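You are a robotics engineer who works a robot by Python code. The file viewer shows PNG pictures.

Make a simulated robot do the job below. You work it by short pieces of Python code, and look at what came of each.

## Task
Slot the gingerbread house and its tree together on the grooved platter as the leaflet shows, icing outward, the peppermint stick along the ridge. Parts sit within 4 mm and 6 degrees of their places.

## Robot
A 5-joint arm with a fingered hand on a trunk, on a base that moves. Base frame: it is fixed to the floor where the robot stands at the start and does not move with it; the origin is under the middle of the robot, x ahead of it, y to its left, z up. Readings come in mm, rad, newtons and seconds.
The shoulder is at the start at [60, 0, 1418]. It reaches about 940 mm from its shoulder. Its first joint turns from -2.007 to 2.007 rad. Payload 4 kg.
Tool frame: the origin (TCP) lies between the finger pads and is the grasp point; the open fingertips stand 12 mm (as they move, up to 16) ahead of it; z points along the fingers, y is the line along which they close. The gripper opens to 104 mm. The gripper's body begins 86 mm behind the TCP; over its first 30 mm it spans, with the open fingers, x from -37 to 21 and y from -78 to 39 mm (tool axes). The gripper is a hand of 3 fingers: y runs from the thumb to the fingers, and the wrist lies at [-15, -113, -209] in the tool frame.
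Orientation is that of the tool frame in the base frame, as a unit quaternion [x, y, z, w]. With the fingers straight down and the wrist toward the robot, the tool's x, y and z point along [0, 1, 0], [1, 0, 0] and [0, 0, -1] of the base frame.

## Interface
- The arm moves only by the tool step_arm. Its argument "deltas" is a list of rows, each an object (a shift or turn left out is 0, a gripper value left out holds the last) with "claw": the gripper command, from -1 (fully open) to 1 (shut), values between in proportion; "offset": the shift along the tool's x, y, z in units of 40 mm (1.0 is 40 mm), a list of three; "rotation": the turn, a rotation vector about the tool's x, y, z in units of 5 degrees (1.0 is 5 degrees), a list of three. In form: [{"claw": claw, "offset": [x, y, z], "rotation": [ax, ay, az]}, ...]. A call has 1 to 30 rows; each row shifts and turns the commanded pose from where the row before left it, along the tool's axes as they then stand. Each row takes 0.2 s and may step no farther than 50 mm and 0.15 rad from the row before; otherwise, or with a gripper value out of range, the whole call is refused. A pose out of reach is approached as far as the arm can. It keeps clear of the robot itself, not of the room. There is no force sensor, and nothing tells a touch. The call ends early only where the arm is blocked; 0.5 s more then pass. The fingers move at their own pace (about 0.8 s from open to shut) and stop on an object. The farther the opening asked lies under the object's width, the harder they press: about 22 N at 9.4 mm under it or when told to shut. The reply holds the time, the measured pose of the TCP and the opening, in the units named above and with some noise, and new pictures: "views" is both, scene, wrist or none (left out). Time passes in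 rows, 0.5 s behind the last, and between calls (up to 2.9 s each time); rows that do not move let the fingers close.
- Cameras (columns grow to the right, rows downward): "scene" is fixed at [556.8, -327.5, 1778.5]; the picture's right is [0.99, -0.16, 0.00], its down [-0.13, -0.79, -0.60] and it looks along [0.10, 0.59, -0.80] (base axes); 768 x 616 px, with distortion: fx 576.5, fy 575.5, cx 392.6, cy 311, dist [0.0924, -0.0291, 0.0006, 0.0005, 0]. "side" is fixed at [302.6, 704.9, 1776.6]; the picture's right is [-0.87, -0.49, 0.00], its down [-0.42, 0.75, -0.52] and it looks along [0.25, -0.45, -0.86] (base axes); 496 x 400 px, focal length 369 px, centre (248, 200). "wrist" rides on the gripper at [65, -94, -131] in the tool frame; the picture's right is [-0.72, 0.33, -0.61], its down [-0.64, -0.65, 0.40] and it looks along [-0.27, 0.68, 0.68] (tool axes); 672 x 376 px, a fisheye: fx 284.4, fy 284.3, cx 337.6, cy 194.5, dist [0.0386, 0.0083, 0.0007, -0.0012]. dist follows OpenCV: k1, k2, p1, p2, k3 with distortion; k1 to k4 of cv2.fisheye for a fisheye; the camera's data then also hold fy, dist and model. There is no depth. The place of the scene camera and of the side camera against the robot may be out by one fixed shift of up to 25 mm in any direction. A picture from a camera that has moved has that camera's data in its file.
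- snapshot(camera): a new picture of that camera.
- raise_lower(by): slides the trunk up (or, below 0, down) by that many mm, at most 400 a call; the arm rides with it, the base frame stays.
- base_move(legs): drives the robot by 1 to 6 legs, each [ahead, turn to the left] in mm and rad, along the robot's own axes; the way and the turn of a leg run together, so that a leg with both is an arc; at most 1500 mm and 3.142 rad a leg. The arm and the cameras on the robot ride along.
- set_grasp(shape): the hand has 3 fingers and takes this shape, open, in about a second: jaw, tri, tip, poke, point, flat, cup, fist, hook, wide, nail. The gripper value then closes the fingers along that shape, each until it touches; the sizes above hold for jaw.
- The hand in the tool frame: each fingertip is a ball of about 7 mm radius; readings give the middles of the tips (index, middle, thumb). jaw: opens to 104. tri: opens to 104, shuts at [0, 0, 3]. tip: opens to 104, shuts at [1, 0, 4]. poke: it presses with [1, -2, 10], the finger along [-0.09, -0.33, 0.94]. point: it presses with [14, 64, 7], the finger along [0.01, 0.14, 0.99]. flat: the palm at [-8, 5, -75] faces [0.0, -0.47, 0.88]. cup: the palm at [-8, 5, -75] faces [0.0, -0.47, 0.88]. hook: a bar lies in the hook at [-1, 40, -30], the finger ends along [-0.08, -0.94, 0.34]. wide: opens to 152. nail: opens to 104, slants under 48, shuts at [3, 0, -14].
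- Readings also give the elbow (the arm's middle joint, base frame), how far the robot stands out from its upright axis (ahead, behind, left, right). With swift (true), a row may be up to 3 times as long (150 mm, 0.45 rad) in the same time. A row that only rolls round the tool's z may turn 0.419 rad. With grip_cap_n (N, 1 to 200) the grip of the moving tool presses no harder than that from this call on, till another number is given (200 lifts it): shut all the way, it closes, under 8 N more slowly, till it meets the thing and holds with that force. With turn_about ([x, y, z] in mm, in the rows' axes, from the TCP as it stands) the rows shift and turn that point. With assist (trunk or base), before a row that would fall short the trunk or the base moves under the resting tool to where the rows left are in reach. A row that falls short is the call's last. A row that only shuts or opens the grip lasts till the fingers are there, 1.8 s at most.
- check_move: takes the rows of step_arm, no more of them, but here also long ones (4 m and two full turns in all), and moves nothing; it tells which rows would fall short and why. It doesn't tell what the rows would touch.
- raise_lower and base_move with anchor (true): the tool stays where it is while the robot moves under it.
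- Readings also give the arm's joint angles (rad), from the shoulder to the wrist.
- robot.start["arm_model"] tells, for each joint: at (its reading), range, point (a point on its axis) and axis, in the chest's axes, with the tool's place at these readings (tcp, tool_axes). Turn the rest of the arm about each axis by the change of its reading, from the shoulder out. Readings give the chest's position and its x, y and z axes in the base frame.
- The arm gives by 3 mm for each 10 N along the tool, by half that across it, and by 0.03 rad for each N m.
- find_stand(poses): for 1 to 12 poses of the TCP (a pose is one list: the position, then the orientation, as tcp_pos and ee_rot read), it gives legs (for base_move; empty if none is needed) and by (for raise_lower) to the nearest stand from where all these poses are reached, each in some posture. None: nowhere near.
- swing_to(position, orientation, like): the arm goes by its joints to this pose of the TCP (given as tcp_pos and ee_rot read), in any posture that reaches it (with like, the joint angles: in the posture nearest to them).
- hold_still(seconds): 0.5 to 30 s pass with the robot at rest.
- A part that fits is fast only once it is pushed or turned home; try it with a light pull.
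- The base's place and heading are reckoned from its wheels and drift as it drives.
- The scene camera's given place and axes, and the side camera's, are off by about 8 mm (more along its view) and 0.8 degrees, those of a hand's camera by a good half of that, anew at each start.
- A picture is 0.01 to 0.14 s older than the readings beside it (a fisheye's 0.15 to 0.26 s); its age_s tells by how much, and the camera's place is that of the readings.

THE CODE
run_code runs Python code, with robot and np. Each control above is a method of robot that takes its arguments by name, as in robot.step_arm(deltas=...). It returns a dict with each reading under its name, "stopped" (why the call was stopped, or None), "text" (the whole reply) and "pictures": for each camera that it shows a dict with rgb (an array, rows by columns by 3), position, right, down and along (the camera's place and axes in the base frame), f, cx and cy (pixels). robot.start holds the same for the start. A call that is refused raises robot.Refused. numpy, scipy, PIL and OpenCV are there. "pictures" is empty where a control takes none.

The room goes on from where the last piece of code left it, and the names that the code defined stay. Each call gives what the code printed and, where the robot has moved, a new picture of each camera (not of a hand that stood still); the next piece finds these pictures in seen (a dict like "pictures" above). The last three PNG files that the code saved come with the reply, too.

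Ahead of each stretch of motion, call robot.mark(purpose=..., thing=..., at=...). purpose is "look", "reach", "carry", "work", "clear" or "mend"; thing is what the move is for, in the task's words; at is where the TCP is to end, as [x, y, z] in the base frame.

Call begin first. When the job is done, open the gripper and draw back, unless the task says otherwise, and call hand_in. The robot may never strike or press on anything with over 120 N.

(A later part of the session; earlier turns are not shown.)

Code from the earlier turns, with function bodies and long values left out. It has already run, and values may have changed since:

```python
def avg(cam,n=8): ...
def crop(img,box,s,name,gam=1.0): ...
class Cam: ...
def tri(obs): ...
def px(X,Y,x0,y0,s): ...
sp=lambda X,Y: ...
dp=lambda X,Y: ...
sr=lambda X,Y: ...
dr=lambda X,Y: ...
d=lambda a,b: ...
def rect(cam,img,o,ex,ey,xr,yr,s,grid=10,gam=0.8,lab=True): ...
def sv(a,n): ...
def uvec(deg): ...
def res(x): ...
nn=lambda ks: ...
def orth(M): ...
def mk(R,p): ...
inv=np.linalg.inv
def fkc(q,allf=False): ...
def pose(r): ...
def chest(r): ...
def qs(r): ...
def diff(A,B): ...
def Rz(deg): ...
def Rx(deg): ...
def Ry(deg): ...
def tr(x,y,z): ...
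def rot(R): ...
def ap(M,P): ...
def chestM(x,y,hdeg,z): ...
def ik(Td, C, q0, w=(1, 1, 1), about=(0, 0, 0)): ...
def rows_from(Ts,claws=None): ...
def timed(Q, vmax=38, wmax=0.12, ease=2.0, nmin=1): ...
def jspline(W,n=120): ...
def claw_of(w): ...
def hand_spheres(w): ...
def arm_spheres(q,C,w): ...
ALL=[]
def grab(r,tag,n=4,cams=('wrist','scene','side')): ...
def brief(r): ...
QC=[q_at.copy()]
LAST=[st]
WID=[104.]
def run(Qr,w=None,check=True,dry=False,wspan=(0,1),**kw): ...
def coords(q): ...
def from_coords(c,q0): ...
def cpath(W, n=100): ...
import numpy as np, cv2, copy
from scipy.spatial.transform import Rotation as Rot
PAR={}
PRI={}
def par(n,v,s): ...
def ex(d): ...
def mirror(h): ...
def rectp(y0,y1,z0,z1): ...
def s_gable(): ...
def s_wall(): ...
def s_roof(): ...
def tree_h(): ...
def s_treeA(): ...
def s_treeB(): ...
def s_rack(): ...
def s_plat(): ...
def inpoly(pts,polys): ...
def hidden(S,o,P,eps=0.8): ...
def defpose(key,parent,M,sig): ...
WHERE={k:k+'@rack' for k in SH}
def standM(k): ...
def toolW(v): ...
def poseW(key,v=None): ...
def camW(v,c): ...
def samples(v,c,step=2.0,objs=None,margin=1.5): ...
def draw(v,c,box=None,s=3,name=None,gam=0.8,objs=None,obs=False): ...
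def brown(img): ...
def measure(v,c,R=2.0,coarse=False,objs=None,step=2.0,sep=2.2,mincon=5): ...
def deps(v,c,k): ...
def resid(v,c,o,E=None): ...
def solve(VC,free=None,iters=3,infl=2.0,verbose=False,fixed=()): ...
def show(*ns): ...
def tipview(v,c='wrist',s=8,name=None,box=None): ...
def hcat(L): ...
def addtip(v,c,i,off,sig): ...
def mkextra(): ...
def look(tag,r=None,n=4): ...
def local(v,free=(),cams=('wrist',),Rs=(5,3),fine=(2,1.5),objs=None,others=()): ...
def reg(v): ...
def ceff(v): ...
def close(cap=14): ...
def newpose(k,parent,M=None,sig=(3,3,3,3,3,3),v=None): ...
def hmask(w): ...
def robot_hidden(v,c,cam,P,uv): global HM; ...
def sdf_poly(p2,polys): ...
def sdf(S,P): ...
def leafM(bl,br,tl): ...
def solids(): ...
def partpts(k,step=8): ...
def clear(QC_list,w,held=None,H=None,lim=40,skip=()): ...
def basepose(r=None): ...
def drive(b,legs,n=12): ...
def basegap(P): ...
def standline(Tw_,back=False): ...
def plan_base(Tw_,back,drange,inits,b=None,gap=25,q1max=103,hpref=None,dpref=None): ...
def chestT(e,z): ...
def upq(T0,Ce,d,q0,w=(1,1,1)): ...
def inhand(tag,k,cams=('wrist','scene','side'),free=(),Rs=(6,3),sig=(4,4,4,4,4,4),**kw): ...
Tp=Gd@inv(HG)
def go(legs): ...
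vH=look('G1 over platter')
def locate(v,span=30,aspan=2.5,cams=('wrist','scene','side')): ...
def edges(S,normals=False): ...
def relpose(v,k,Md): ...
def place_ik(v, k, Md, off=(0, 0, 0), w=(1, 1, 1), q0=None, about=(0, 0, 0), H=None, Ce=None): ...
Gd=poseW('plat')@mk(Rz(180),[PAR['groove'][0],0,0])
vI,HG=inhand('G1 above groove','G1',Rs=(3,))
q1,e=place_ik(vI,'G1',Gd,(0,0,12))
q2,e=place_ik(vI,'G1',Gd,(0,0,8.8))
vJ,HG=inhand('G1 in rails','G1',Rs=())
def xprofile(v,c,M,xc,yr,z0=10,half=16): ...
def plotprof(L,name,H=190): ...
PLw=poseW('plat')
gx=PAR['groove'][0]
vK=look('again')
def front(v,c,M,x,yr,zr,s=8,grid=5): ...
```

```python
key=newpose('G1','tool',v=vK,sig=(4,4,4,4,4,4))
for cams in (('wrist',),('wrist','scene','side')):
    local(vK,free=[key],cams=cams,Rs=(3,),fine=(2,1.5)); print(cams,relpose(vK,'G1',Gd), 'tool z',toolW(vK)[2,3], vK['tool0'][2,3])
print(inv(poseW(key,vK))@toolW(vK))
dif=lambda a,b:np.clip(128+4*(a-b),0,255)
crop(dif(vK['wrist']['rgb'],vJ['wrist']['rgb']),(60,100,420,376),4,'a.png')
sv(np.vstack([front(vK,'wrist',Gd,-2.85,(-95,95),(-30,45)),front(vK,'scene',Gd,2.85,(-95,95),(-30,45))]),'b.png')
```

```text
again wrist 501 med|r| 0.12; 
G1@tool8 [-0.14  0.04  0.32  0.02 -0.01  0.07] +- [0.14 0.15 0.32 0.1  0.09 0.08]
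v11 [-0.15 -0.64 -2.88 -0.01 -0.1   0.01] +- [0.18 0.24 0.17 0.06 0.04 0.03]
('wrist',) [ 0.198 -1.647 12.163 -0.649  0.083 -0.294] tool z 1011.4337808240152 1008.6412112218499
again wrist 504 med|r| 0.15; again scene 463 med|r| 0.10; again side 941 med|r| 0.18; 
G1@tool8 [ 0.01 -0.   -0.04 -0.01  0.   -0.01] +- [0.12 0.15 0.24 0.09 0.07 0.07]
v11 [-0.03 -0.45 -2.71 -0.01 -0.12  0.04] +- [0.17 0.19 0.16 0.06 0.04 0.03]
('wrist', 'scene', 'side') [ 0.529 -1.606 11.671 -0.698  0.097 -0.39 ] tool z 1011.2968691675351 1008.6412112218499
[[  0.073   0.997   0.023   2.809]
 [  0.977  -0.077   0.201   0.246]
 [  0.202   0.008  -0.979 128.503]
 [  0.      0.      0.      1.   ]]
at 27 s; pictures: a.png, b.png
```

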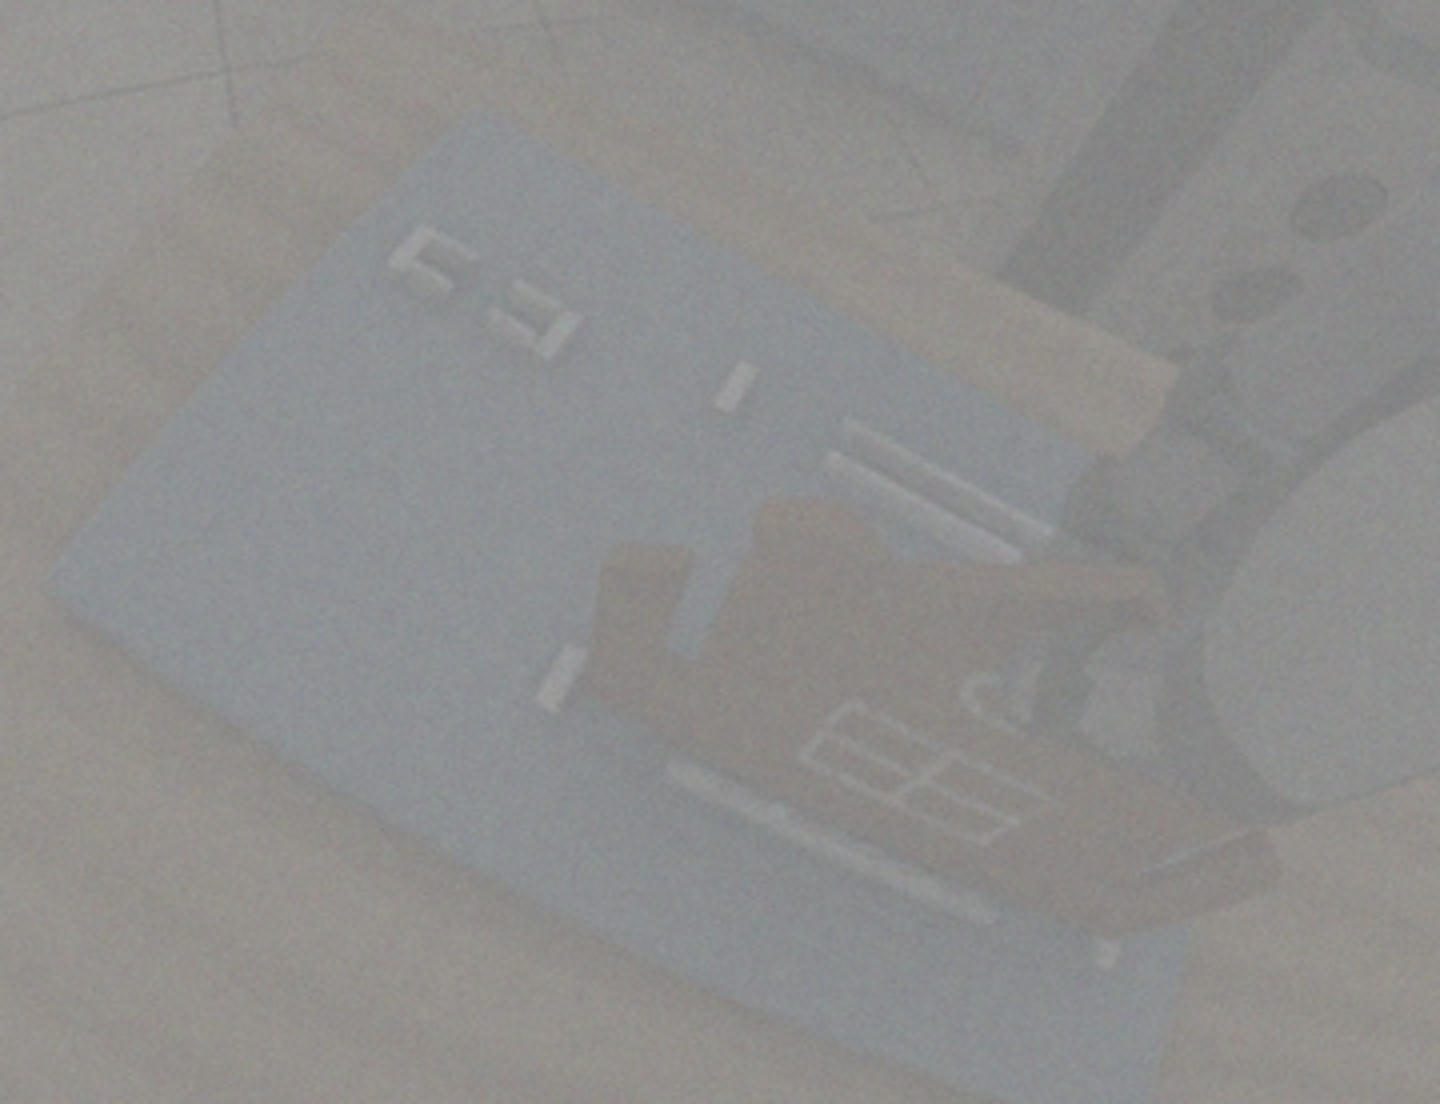

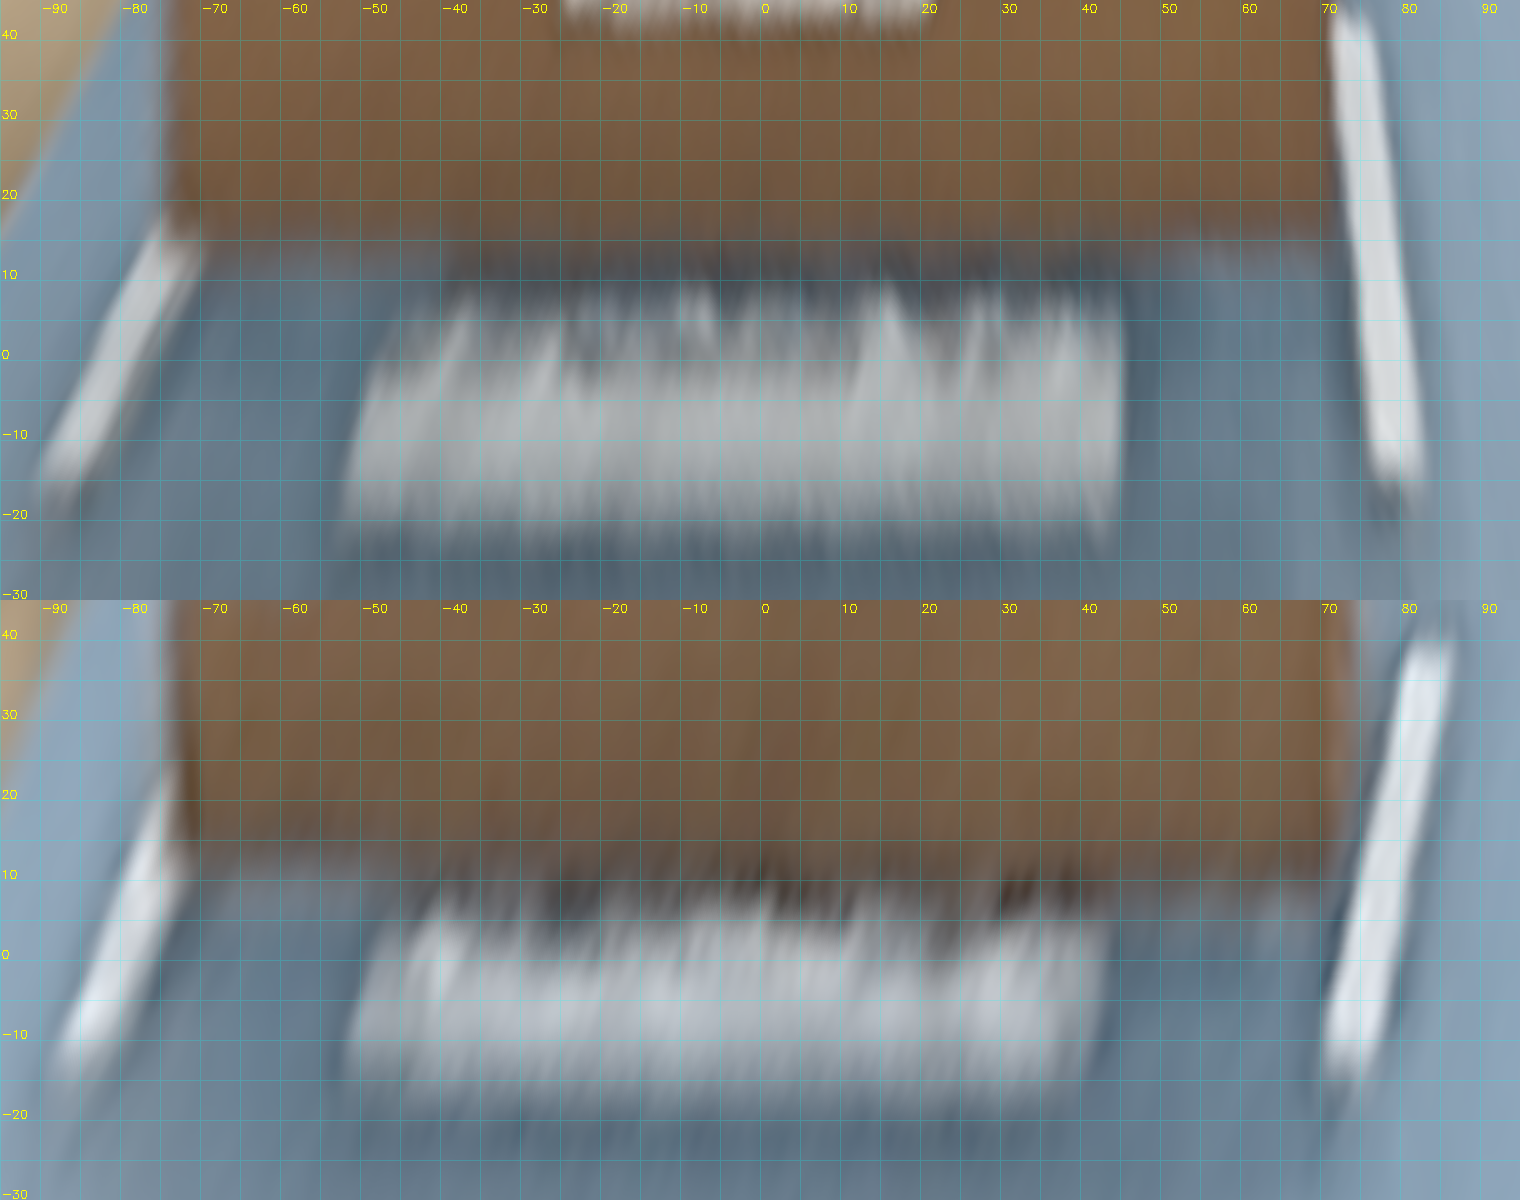

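```python
r=robot.hold_still(seconds=0.5); LAST[0]=r; brief(r)
vK=look('settled'); key=newpose('G1','tool',v=vK,sig=(4,4,4,4,4,4))
for cams in (('wrist',),('wrist','scene','side')):
    local(vK,free=[key],cams=cams,Rs=(3,),fine=(2,1.5)); print(cams,relpose(vK,'G1',Gd), 'tool z',toolW(vK)[2,3], vK['tool0'][2,3])
print(inv(poseW(key,vK))@toolW(vK))
sv(np.vstack([front(vK,'wrist',Gd,-2.85,(-95,95),(-30,45)),front(vK,'scene',Gd,2.85,(-95,95),(-30,45))]),'b.png')
```

```text
t 27.0 stopped None tcp [721.8, 76.0, 1008.8] w 0.0 tips [[6.2, 5.5, 3.6], [-10.7, 6.9, 3.3], [-0.3, -10.2, 3.1]] q [-1.278  1.281  0.96   1.578 -2.831] base [246.0, -175.3, -0.639] chest [248.0, -173.5, 1339.0]
settled wrist 546 med|r| 0.15; 
G1@tool9 [-0.31  0.25  0.15  0.15  0.13  0.07] +- [0.14 0.16 0.34 0.1  0.1  0.09]
v12 [-0.56 -0.7  -0.89  0.01 -0.09  0.01] +- [0.19 0.24 0.17 0.06 0.04 0.03]
('wrist',) [-0.332 -1.573 10.16  -0.528  0.293 -0.289] tool z 1009.6388183108124 1008.877344863731
settled wrist 544 med|r| 0.14; settled scene 470 med|r| 0.10; settled side 939 med|r| 0.17; 
G1@tool9 [-0.13  0.14  0.25  0.06 -0.    0.03] +- [0.12 0.14 0.23 0.09 0.07 0.07]
v12 [-0.54 -0.71 -0.82 -0.02 -0.1   0.01] +- [0.17 0.19 0.15 0.06 0.04 0.03]
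('wrist', 'scene', 'side') [-0.087 -1.665 10.202 -0.627  0.13  -0.334] tool z 1009.5738571599877 1008.877344863731
[[  0.074   0.997   0.023   2.938]
 [  0.977  -0.077   0.2     0.241]
 [  0.201   0.008  -0.98  128.249]
 [  0.      0.      0.      1.   ]]
at 27 s; pictures: scene, wrist, side, b.png
```

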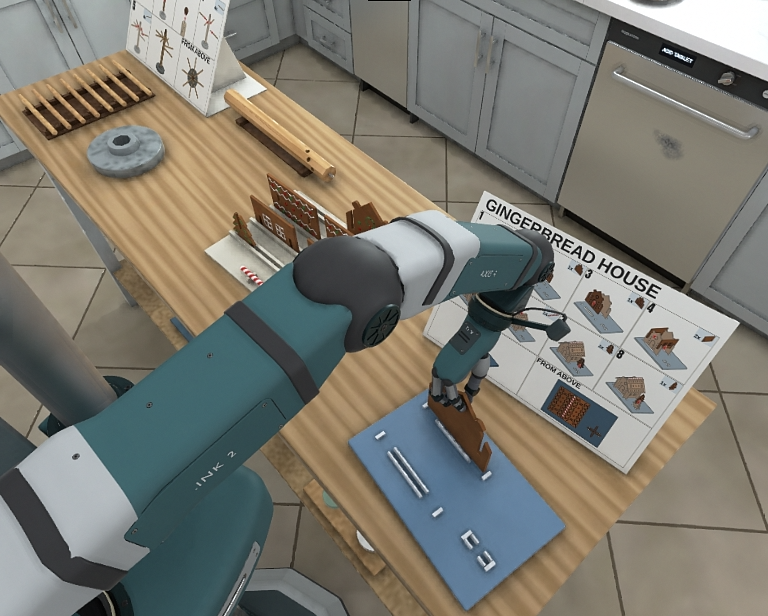

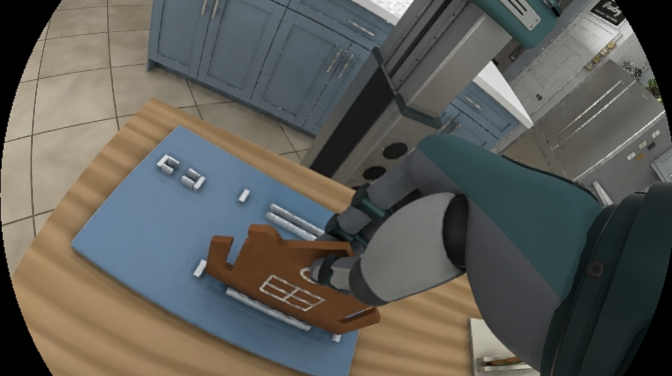

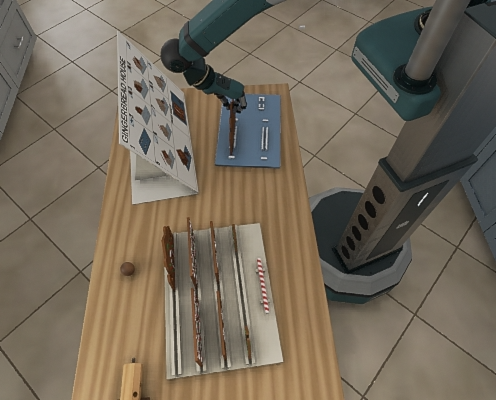

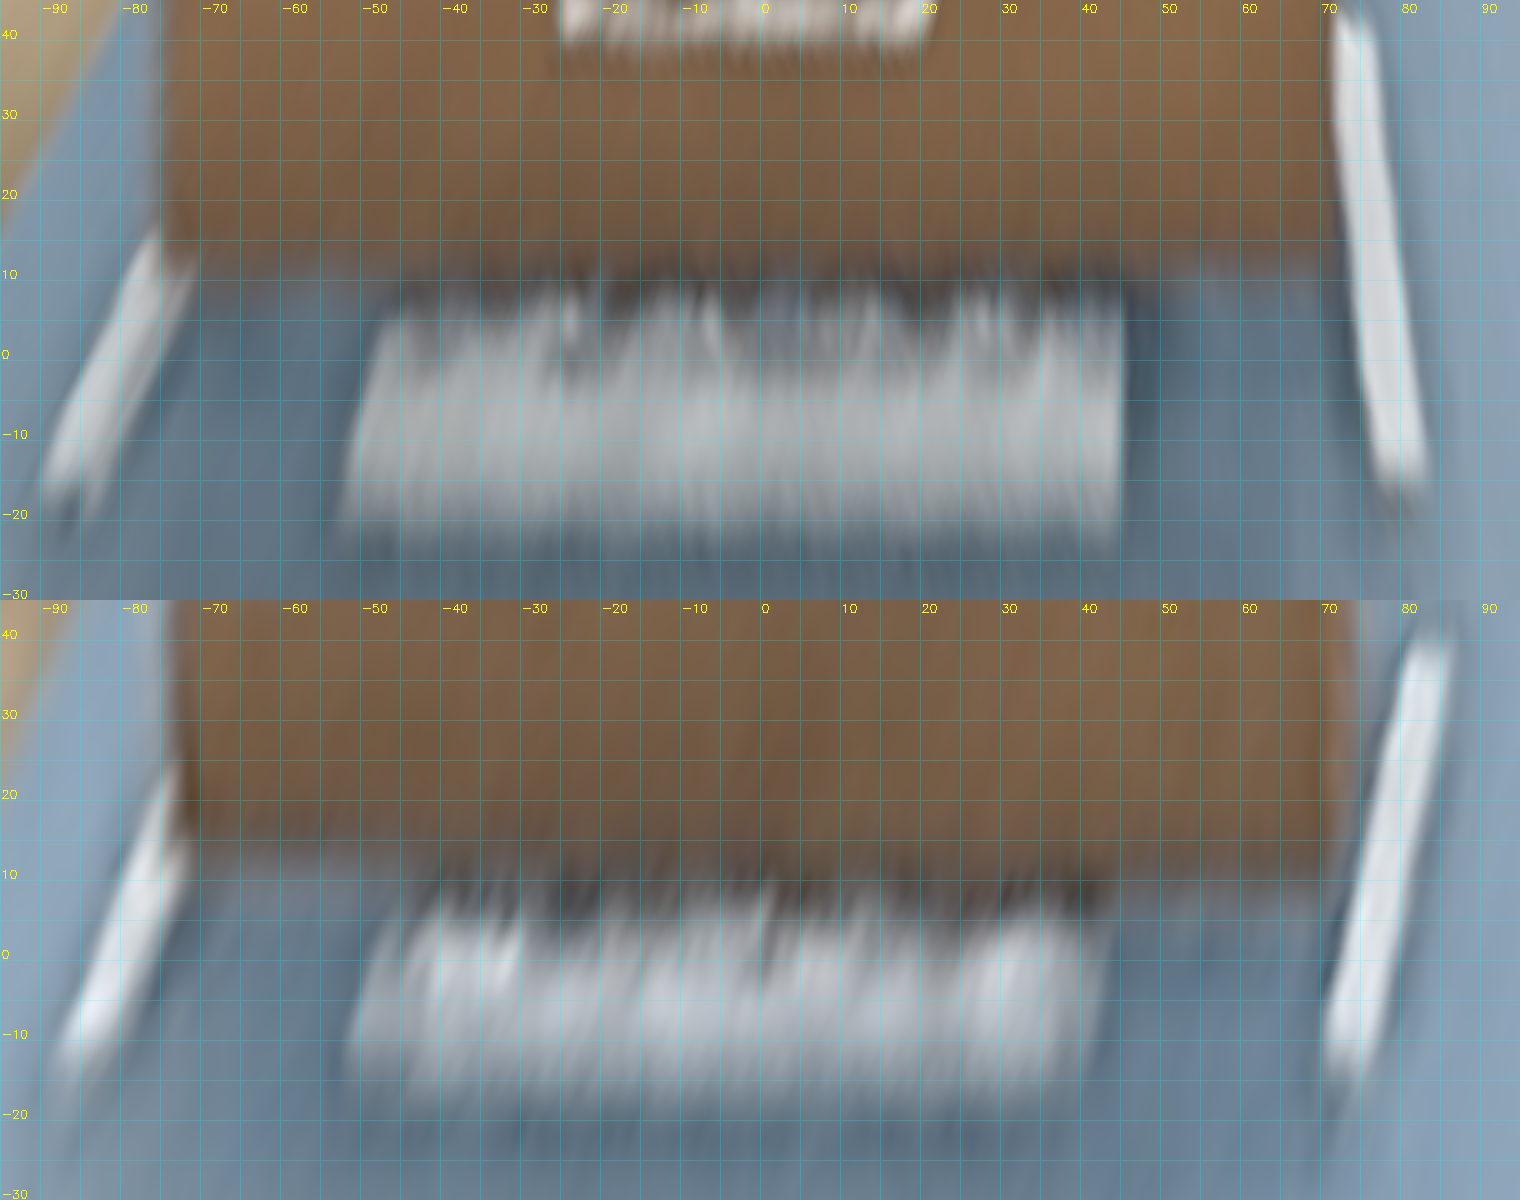

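```python
def settle(Q,n=1): return np.vstack([Q]+[Q[-1:]]*n)
q1,e=place_ik(vK,'G1',Gd,(0,0,9.5)); q2,e=place_ik(vK,'G1',Gd,(0,0,4)); print(e)
r=run(settle(np.array([QC[0],(QC[0]+q1)/2,q1,q1*.7+q2*.3,q1*.3+q2*.7,q2])),check=False)
vL,HG=inhand('G1 in groove','G1',Rs=(3,)); print('now',relpose(vL,'G1',Gd))
sv(np.vstack([front(vL,'wrist',Gd,-2.85,(-95,95),(-30,45)),front(vL,'scene',Gd,2.85,(-95,95),(-30,45))]),'b.png')
```

```text
[ 0.    -0.001 -0.    -0.515 -0.081 -0.584]
t 28.3 stopped None tcp [723.0, 74.0, 1002.9] w 0.3 tips [[6.2, 5.5, 3.6], [-10.7, 6.9, 3.3], [-0.3, -10.2, 3.1]] q [-1.272  1.302  0.934  1.588 -2.838] base [246.0, -175.3, -0.639] chest [247.9, -173.5, 1339.0]
{"joints allow a turn about the tool's z of": [0.0, 0.0]}
 q err (deg) [ 0.133 -0.086  0.255 -0.265 -0.296]
G1 in groove wrist 500 med|r| 0.13; G1 in groove scene 491 med|r| 0.10; G1 in groove side 936 med|r| 0.18; 
G1@tool10 [ 0.5  -2.15 -0.2  -0.97 -0.2  -0.13] +- [0.13 0.15 0.24 0.1  0.08 0.07]
v13 [-1.26 -0.28 -2.49 -0.   -0.01  0.08] +- [0.16 0.2  0.15 0.06 0.04 0.03]
tool in G1 [[  0.072   0.997   0.019   2.882]
 [  0.973  -0.075   0.216   0.218]
 [  0.217   0.003  -0.976 128.459]]
now [ 0.204 -2.764  5.146 -1.823 -0.392 -0.391]
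at 28 s; pictures: scene, wrist, side, b.png
```

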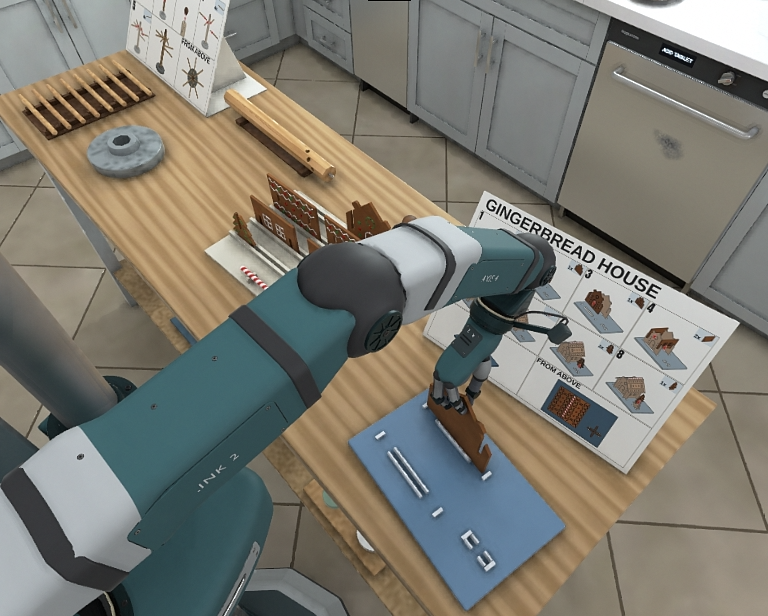

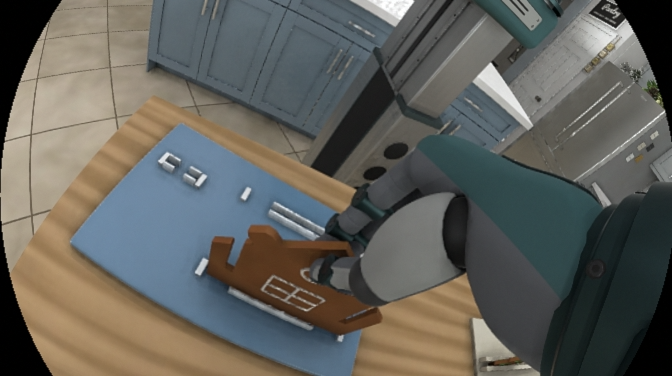

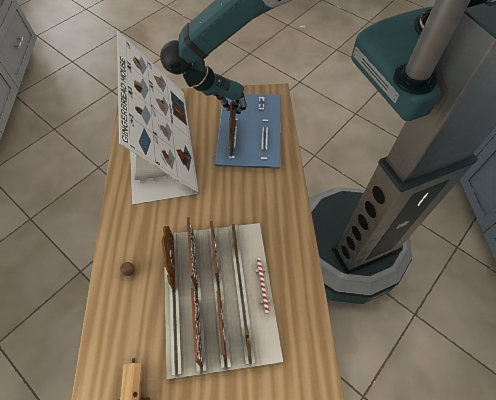

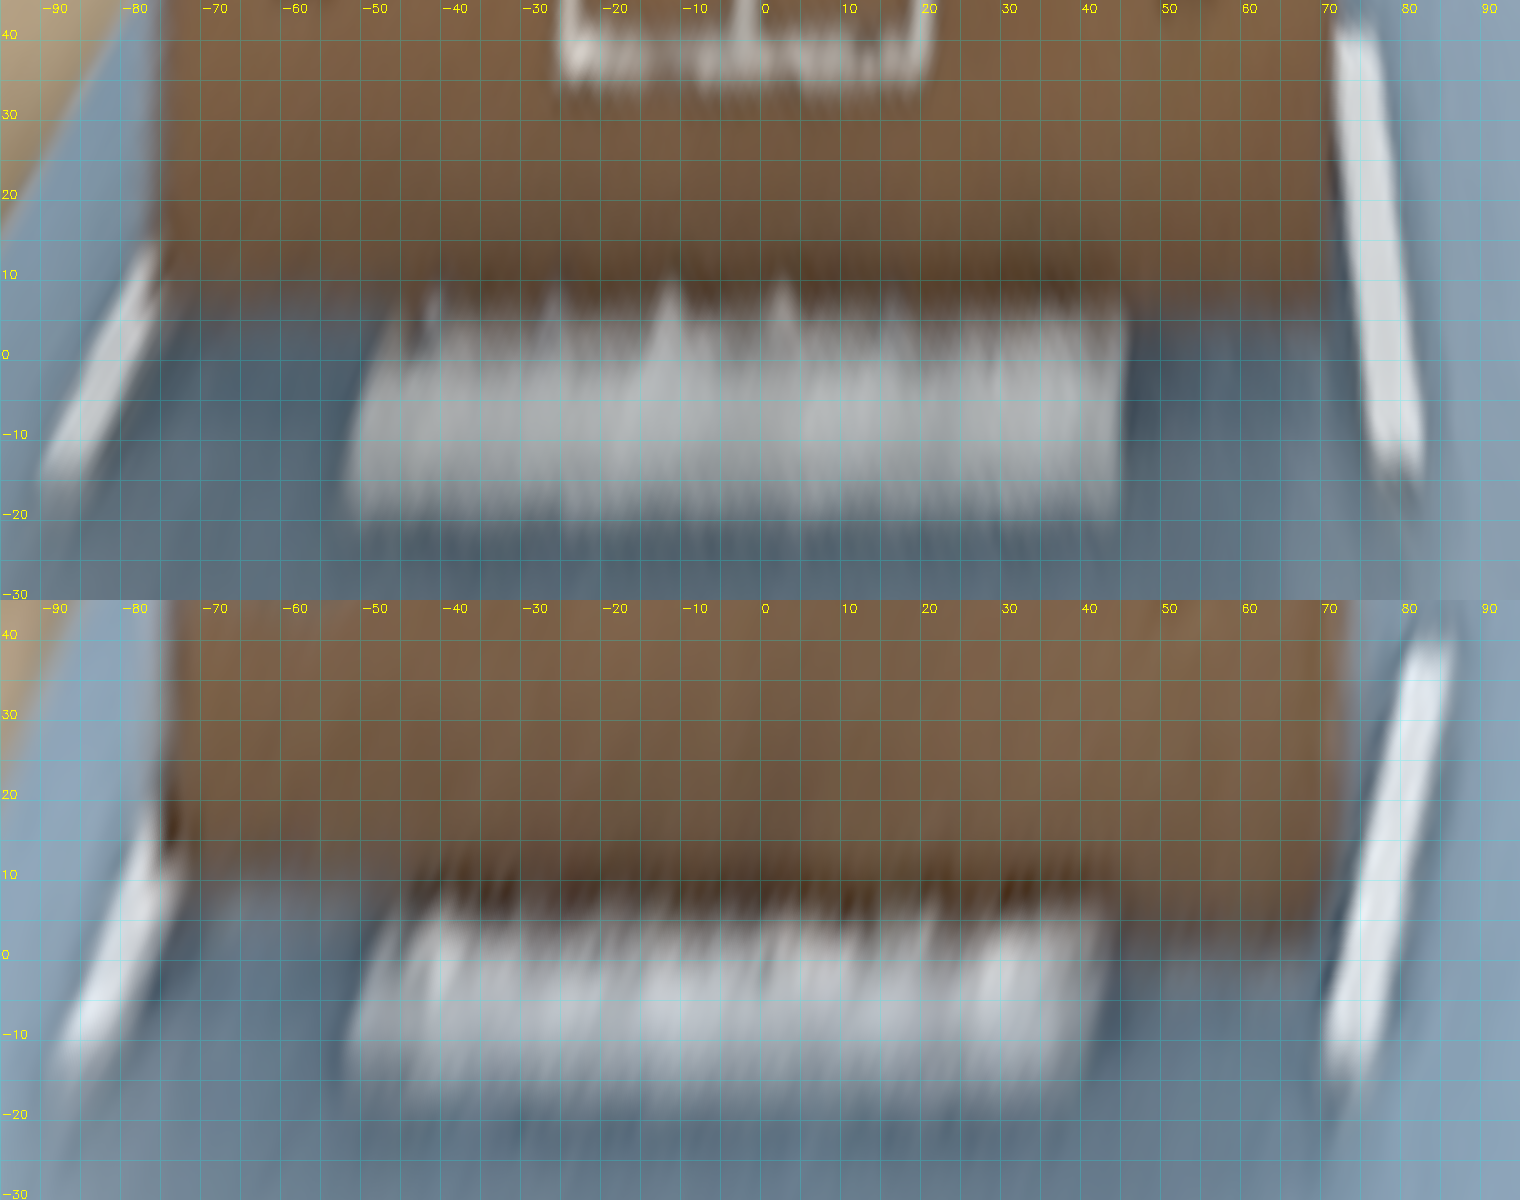

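```python
def nudge(v,k,Md,d,rotd=(0,0,0),w=(1,1,1),q0=None):
    # shift the held part by d (axes of Md) from where it was seen, and turn it by rotd
    M=poseW(v['where'][k],v); Mt=Md@mk(Rot.from_rotvec(np.radians(rotd)).as_matrix()@(inv(Md)@M)[:3,:3],(inv(Md)@M)[:3,3]+d)
    return place_ik(v,k,Mt,w=w,q0=q0)
q1,e=nudge(vL,'G1',Gd,[0,0.5,1.5]); q2,e=nudge(vL,'G1',Gd,[0,3.0,1.3],(0.6,0.3,-0.5)); print(e)
r=run(settle(np.array([QC[0],q1,(q1+q2)/2,q2])),check=False)
vM,HG=inhand('G1 in groove 2','G1',Rs=(3,)); print('now',relpose(vM,'G1',Gd))
sv(np.vstack([front(vM,'wrist',Gd,-2.85,(-95,95),(-30,45)),front(vM,'scene',Gd,2.85,(-95,95),(-30,45))]),'b.png')
```

```text
[ 0.    -0.    -0.    -0.198 -0.031 -0.224]
t 29.2 stopped None tcp [724.1, 72.1, 1004.3] w 0.3 tips [[6.2, 5.5, 3.6], [-10.7, 6.9, 3.3], [-0.3, -10.2, 3.1]] q [-1.271  1.299  0.939  1.588 -2.822] base [246.0, -175.3, -0.639] chest [248.1, -173.4, 1339.0]
{"joints allow a turn about the tool's z of": [0.0, 0.0]}
 q err (deg) [ 0.015  0.244 -0.221  0.196 -0.081]
G1 in groove 2 wrist 503 med|r| 0.18; G1 in groove 2 scene 494 med|r| 0.11; G1 in groove 2 side 934 med|r| 0.18; 
G1@tool11 [ 0.37  1.3  -0.62  0.65  0.04  0.13] +- [0.13 0.14 0.26 0.09 0.08 0.08]
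v14 [-1.28 -0.57  0.88  0.25 -0.26 -0.2 ] +- [0.16 0.2  0.15 0.06 0.04 0.04]
tool in G1 [[  0.074   0.997   0.02    2.418]
 [  0.976  -0.077   0.205   0.375]
 [  0.206   0.005  -0.979 129.087]]
now [ 0.266  0.756  4.805 -0.828 -0.211 -0.855]
at 29 s; pictures: scene, wrist, side, b.png
```

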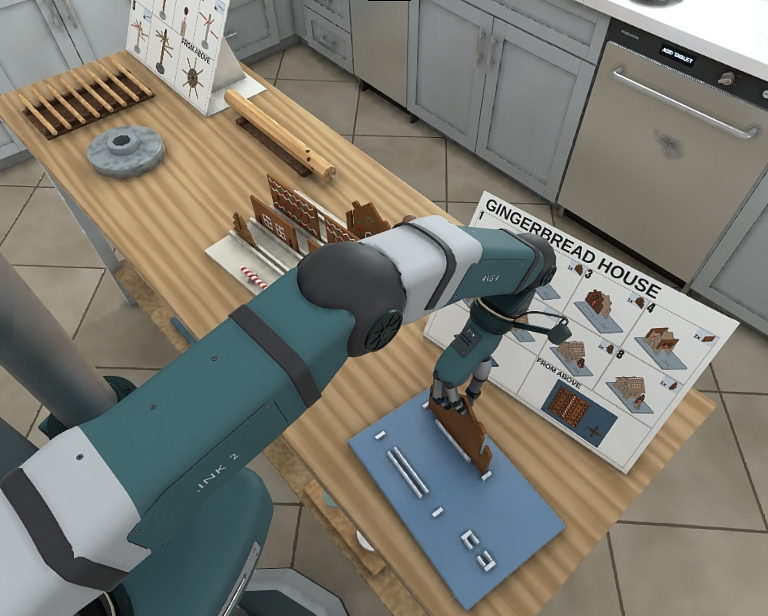

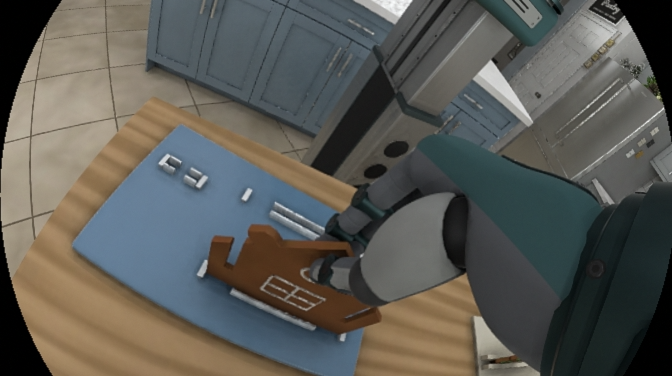

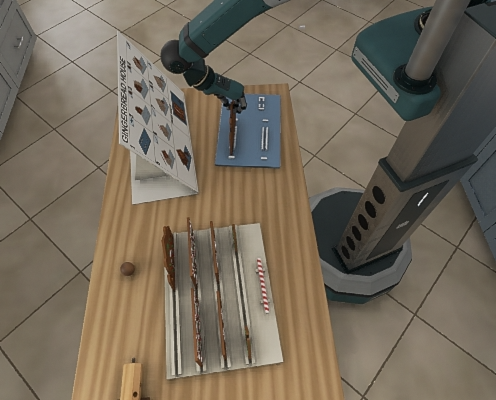

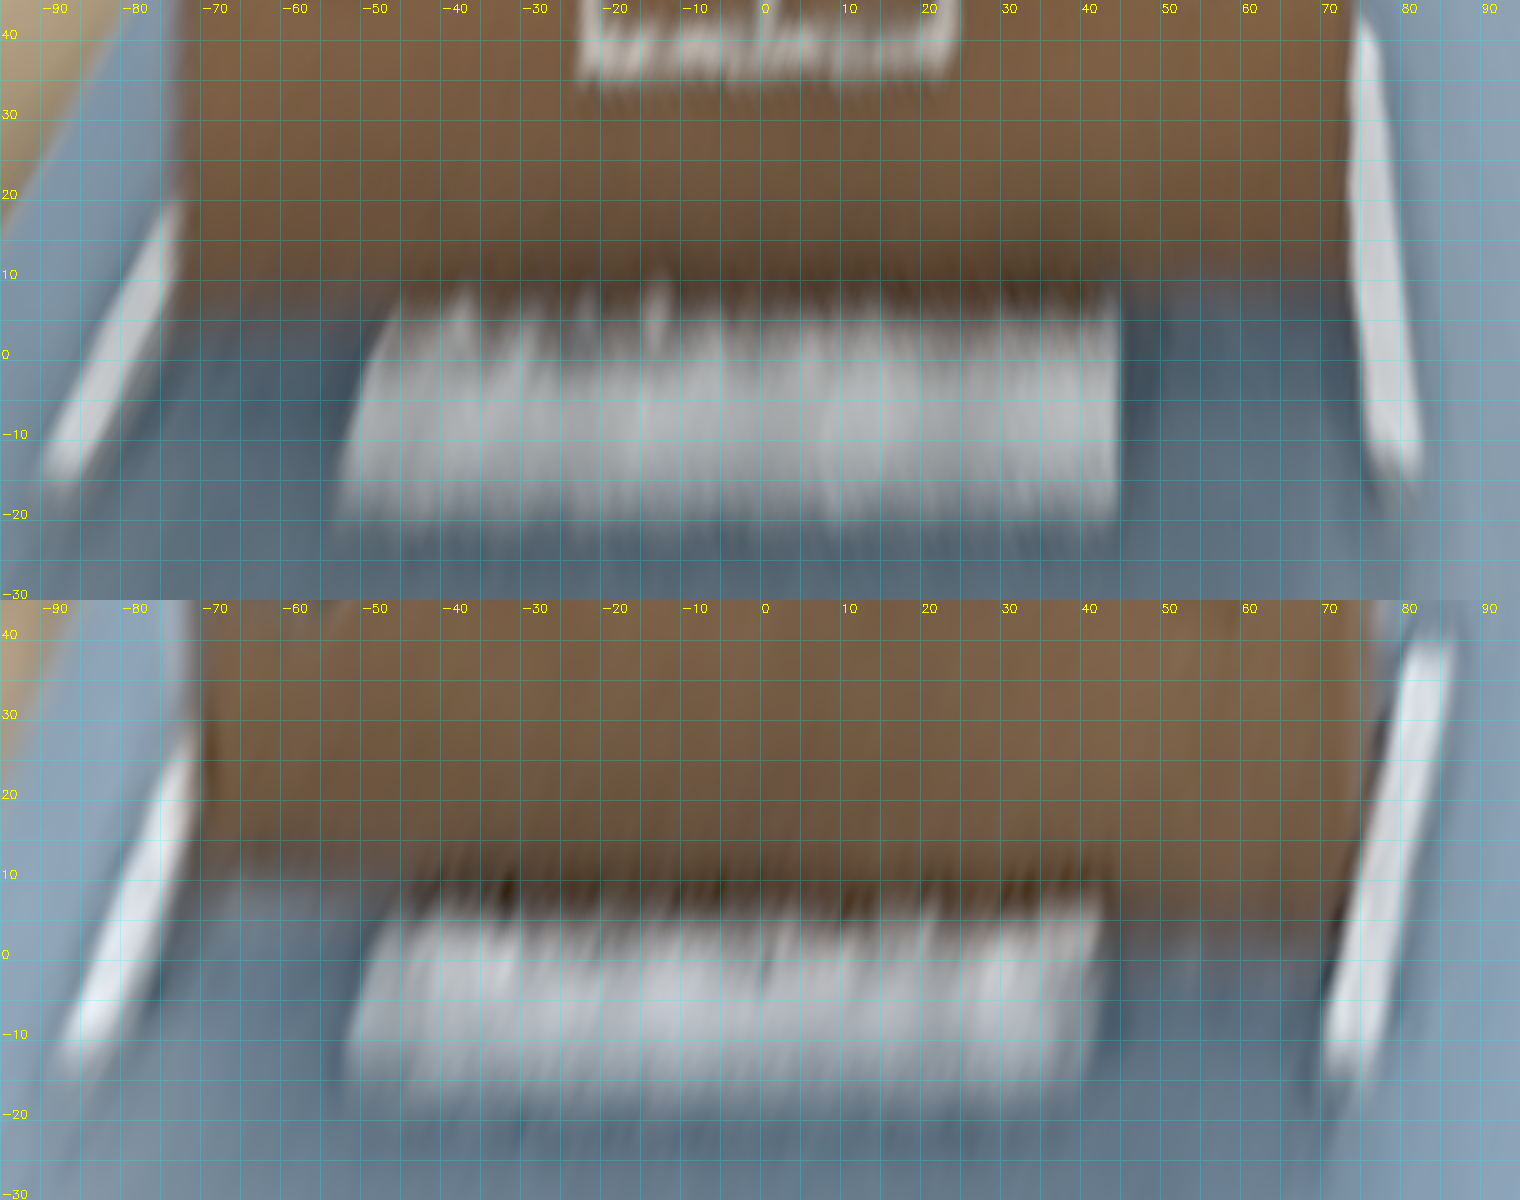

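```python
robot.mark(purpose='work',thing='gingerbread house: press the back gable into its groove',at=Tp[:3,3].tolist())
q2,e=nudge(vM,'G1',Gd,[-0.2,-0.9,-6.5],(0,0.2,0)); print(e)
r=run(settle(np.linspace(QC[0],q2,4),2),check=False)
vN,HG=inhand('G1 seated','G1',Rs=(3,)); print('now',relpose(vN,'G1',Gd))
sv(np.vstack([front(vN,'wrist',Gd,-2.85,(-95,95),(-30,45)),front(vN,'scene',Gd,2.85,(-95,95),(-30,45))]),'b.png')
```

```text
[-0.     0.     0.     0.029  0.005  0.033]
t 30.3 stopped None tcp [723.5, 74.7, 1000.4] w 0.4 tips [[6.2, 5.5, 3.6], [-10.7, 6.9, 3.3], [-0.3, -10.2, 3.1]] q [-1.272  1.297  0.951  1.566 -2.822] base [246.0, -175.3, -0.639] chest [247.3, -173.3, 1339.0]
{"joints allow a turn about the tool's z of": [0.0, 0.0]}
 q err (deg) [ 0.069 -0.523  0.687 -0.436 -0.181]
G1 seated wrist 493 med|r| 0.12; G1 seated scene 474 med|r| 0.09; G1 seated side 935 med|r| 0.17; 
G1@tool12 [ 0.05  0.91  0.97  0.52 -0.24  0.28] +- [0.13 0.14 0.24 0.09 0.08 0.07]
v15 [-0.81  1.24 -0.22 -0.02  0.02  0.06] +- [0.16 0.19 0.15 0.06 0.04 0.04]
tool in G1 [[  0.08    0.997   0.017   2.909]
 [  0.977  -0.082   0.196   0.611]
 [  0.197   0.001  -0.98  128.103]]
now [ 0.176  0.805  1.789 -0.161  0.038 -0.658]
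at 30 s; pictures: scene, wrist, side, b.png
```

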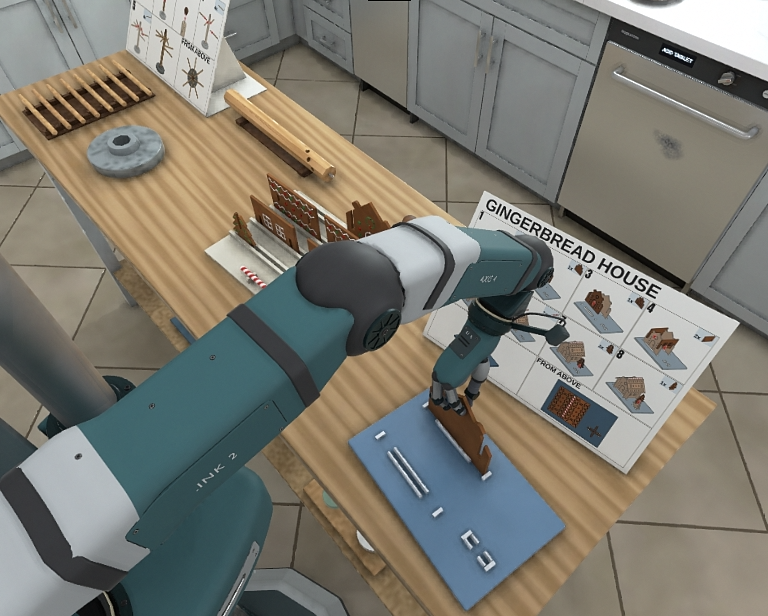

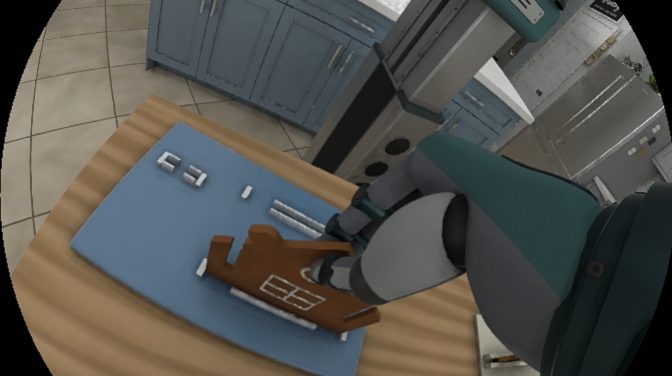

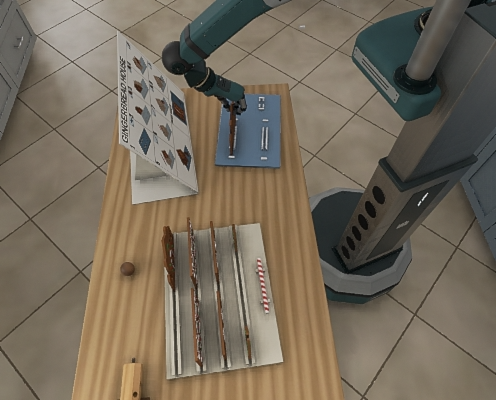

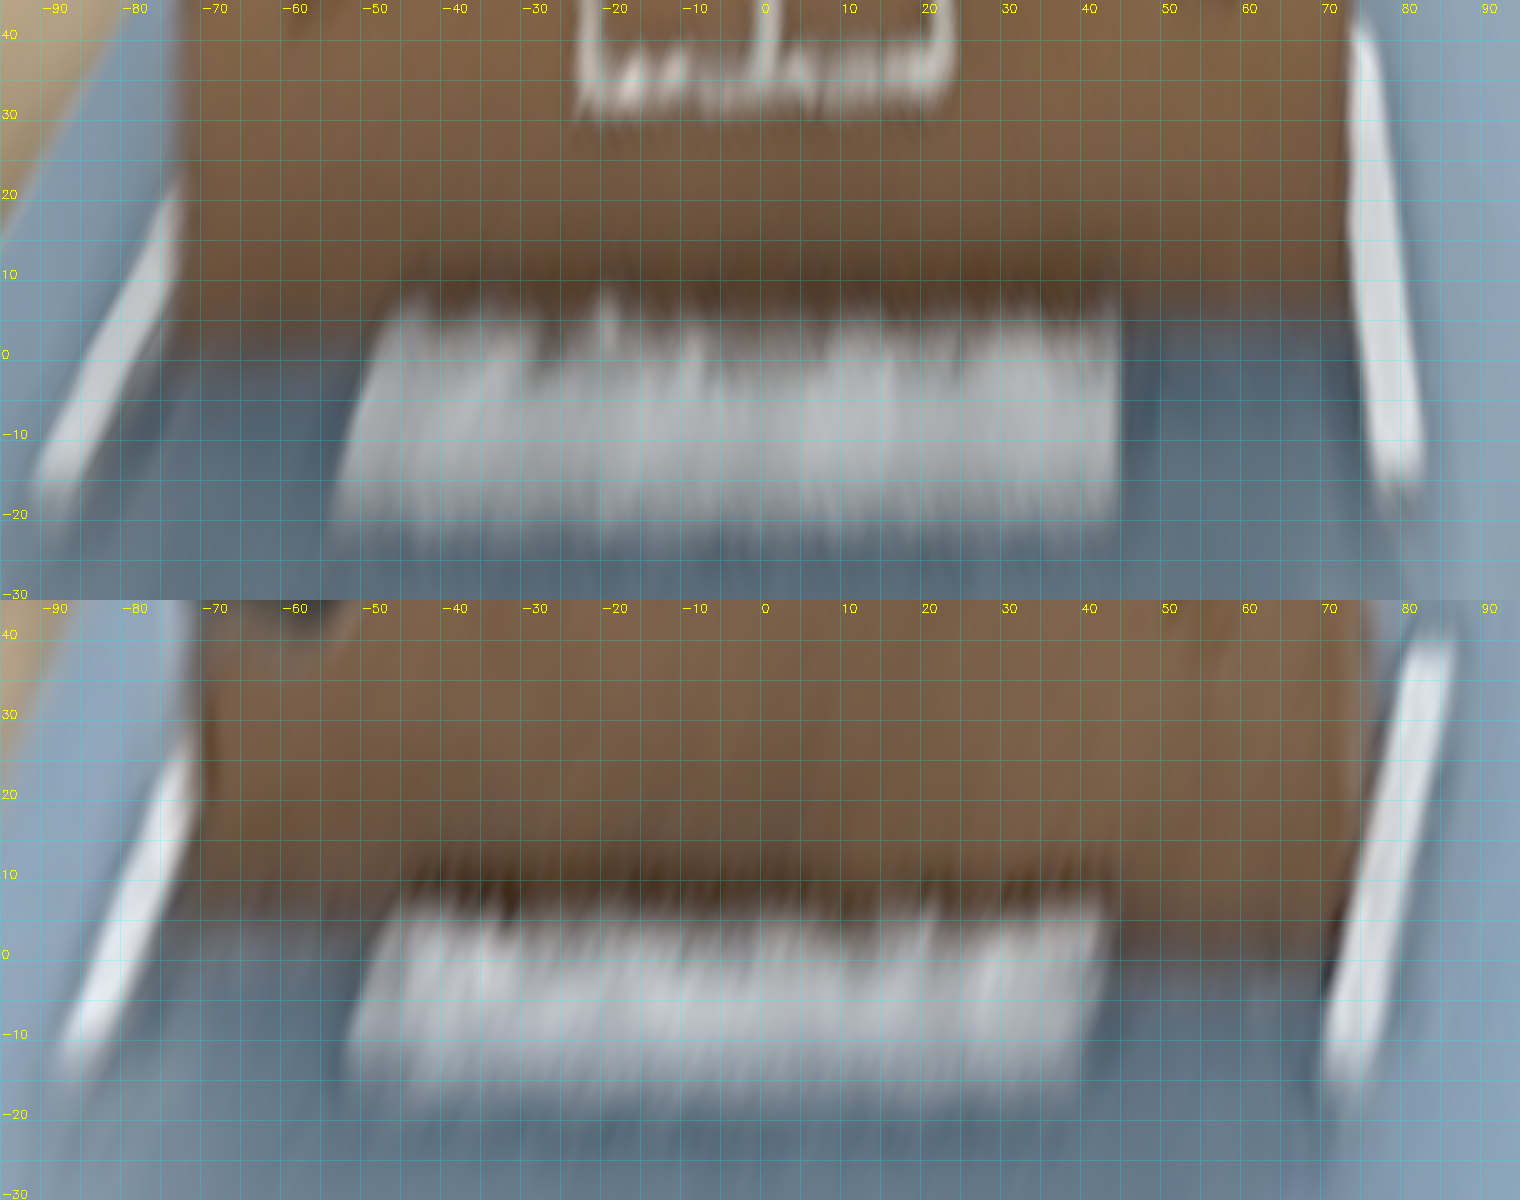

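```python
Z0=1.8
robot.mark(purpose='clear',thing='gingerbread house: back gable',at=(toolW(vN)[:3,3]+[0,0,70]).tolist())
def rel(d,q0=None,Ce=None,w=(1,1,1)):   # shift the commanded tool by d (world axes)
    q0=QC[0] if q0 is None else q0; Ce=ceff(ALL[-1]) if Ce is None else Ce
    return ik(tr(*d)@Ce@fkc(q0),Ce,q0,w=w)[0]
def runw(Qr,ws,**kw):
    r=robot.step_arm(deltas=rows_from([fkc(q) for q in Qr],[claw_of(w) for w in ws]),**kw); LAST[0]=r; QC[0]=np.array(Qr[-1]); WID[0]=ws[-1]; brief(r); return r
q1=rel([0,0,1.8])
r=runw([QC[0],q1,q1,q1,q1,q1,q1],[0,4,9,15,23,30])
vO=look('G1 released'); key=newpose('G1','plat',M=poseW(WHERE['G1'],vN),v=vO,sig=(2,2,1,1,5,2)); local(vO,free=[key],cams=('wrist','scene','side'),Rs=(6,3)); print('now',relpose(vO,'G1',Gd))
print((inv(poseW(key))@toolW(vO))[:3])
draw(vO,'wrist',(170,190,410,376),6,'a.png');
```

```text
t 33.0 stopped None tcp [722.6, 73.2, 999.7] w 26.7 tips [[5.9, 21.4, 3.4], [-10.4, 22.6, 3.9], [-0.3, -22.5, 2.5]] q [-1.272  1.299  0.953  1.564 -2.82 ] base [246.0, -175.3, -0.639] chest [248.0, -173.5, 1339.0]
{"joints allow a turn about the tool's z of": [0.0, 0.0]}
G1 released wrist 470 med|r| 0.12; G1 released scene 477 med|r| 0.10; G1 released side 935 med|r| 0.17; 
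G1@plat13 [-0.11 -0.02 -0.18  0.21  0.11 -0.03] +- [0.17 0.18 0.28 0.1  0.08 0.08]
v16 [-1.21  0.96 -1.12 -0.04 -0.12  0.06] +- [0.16 0.2  0.15 0.06 0.04 0.04]
now [ 0.069  0.786  1.609  0.051  0.142 -0.685]
[[  0.08    0.997   0.021   3.113]
 [  0.978  -0.083   0.193   2.082]
 [  0.194   0.005  -0.981 127.494]]
at 33 s; pictures: scene, wrist, side, a.png
```

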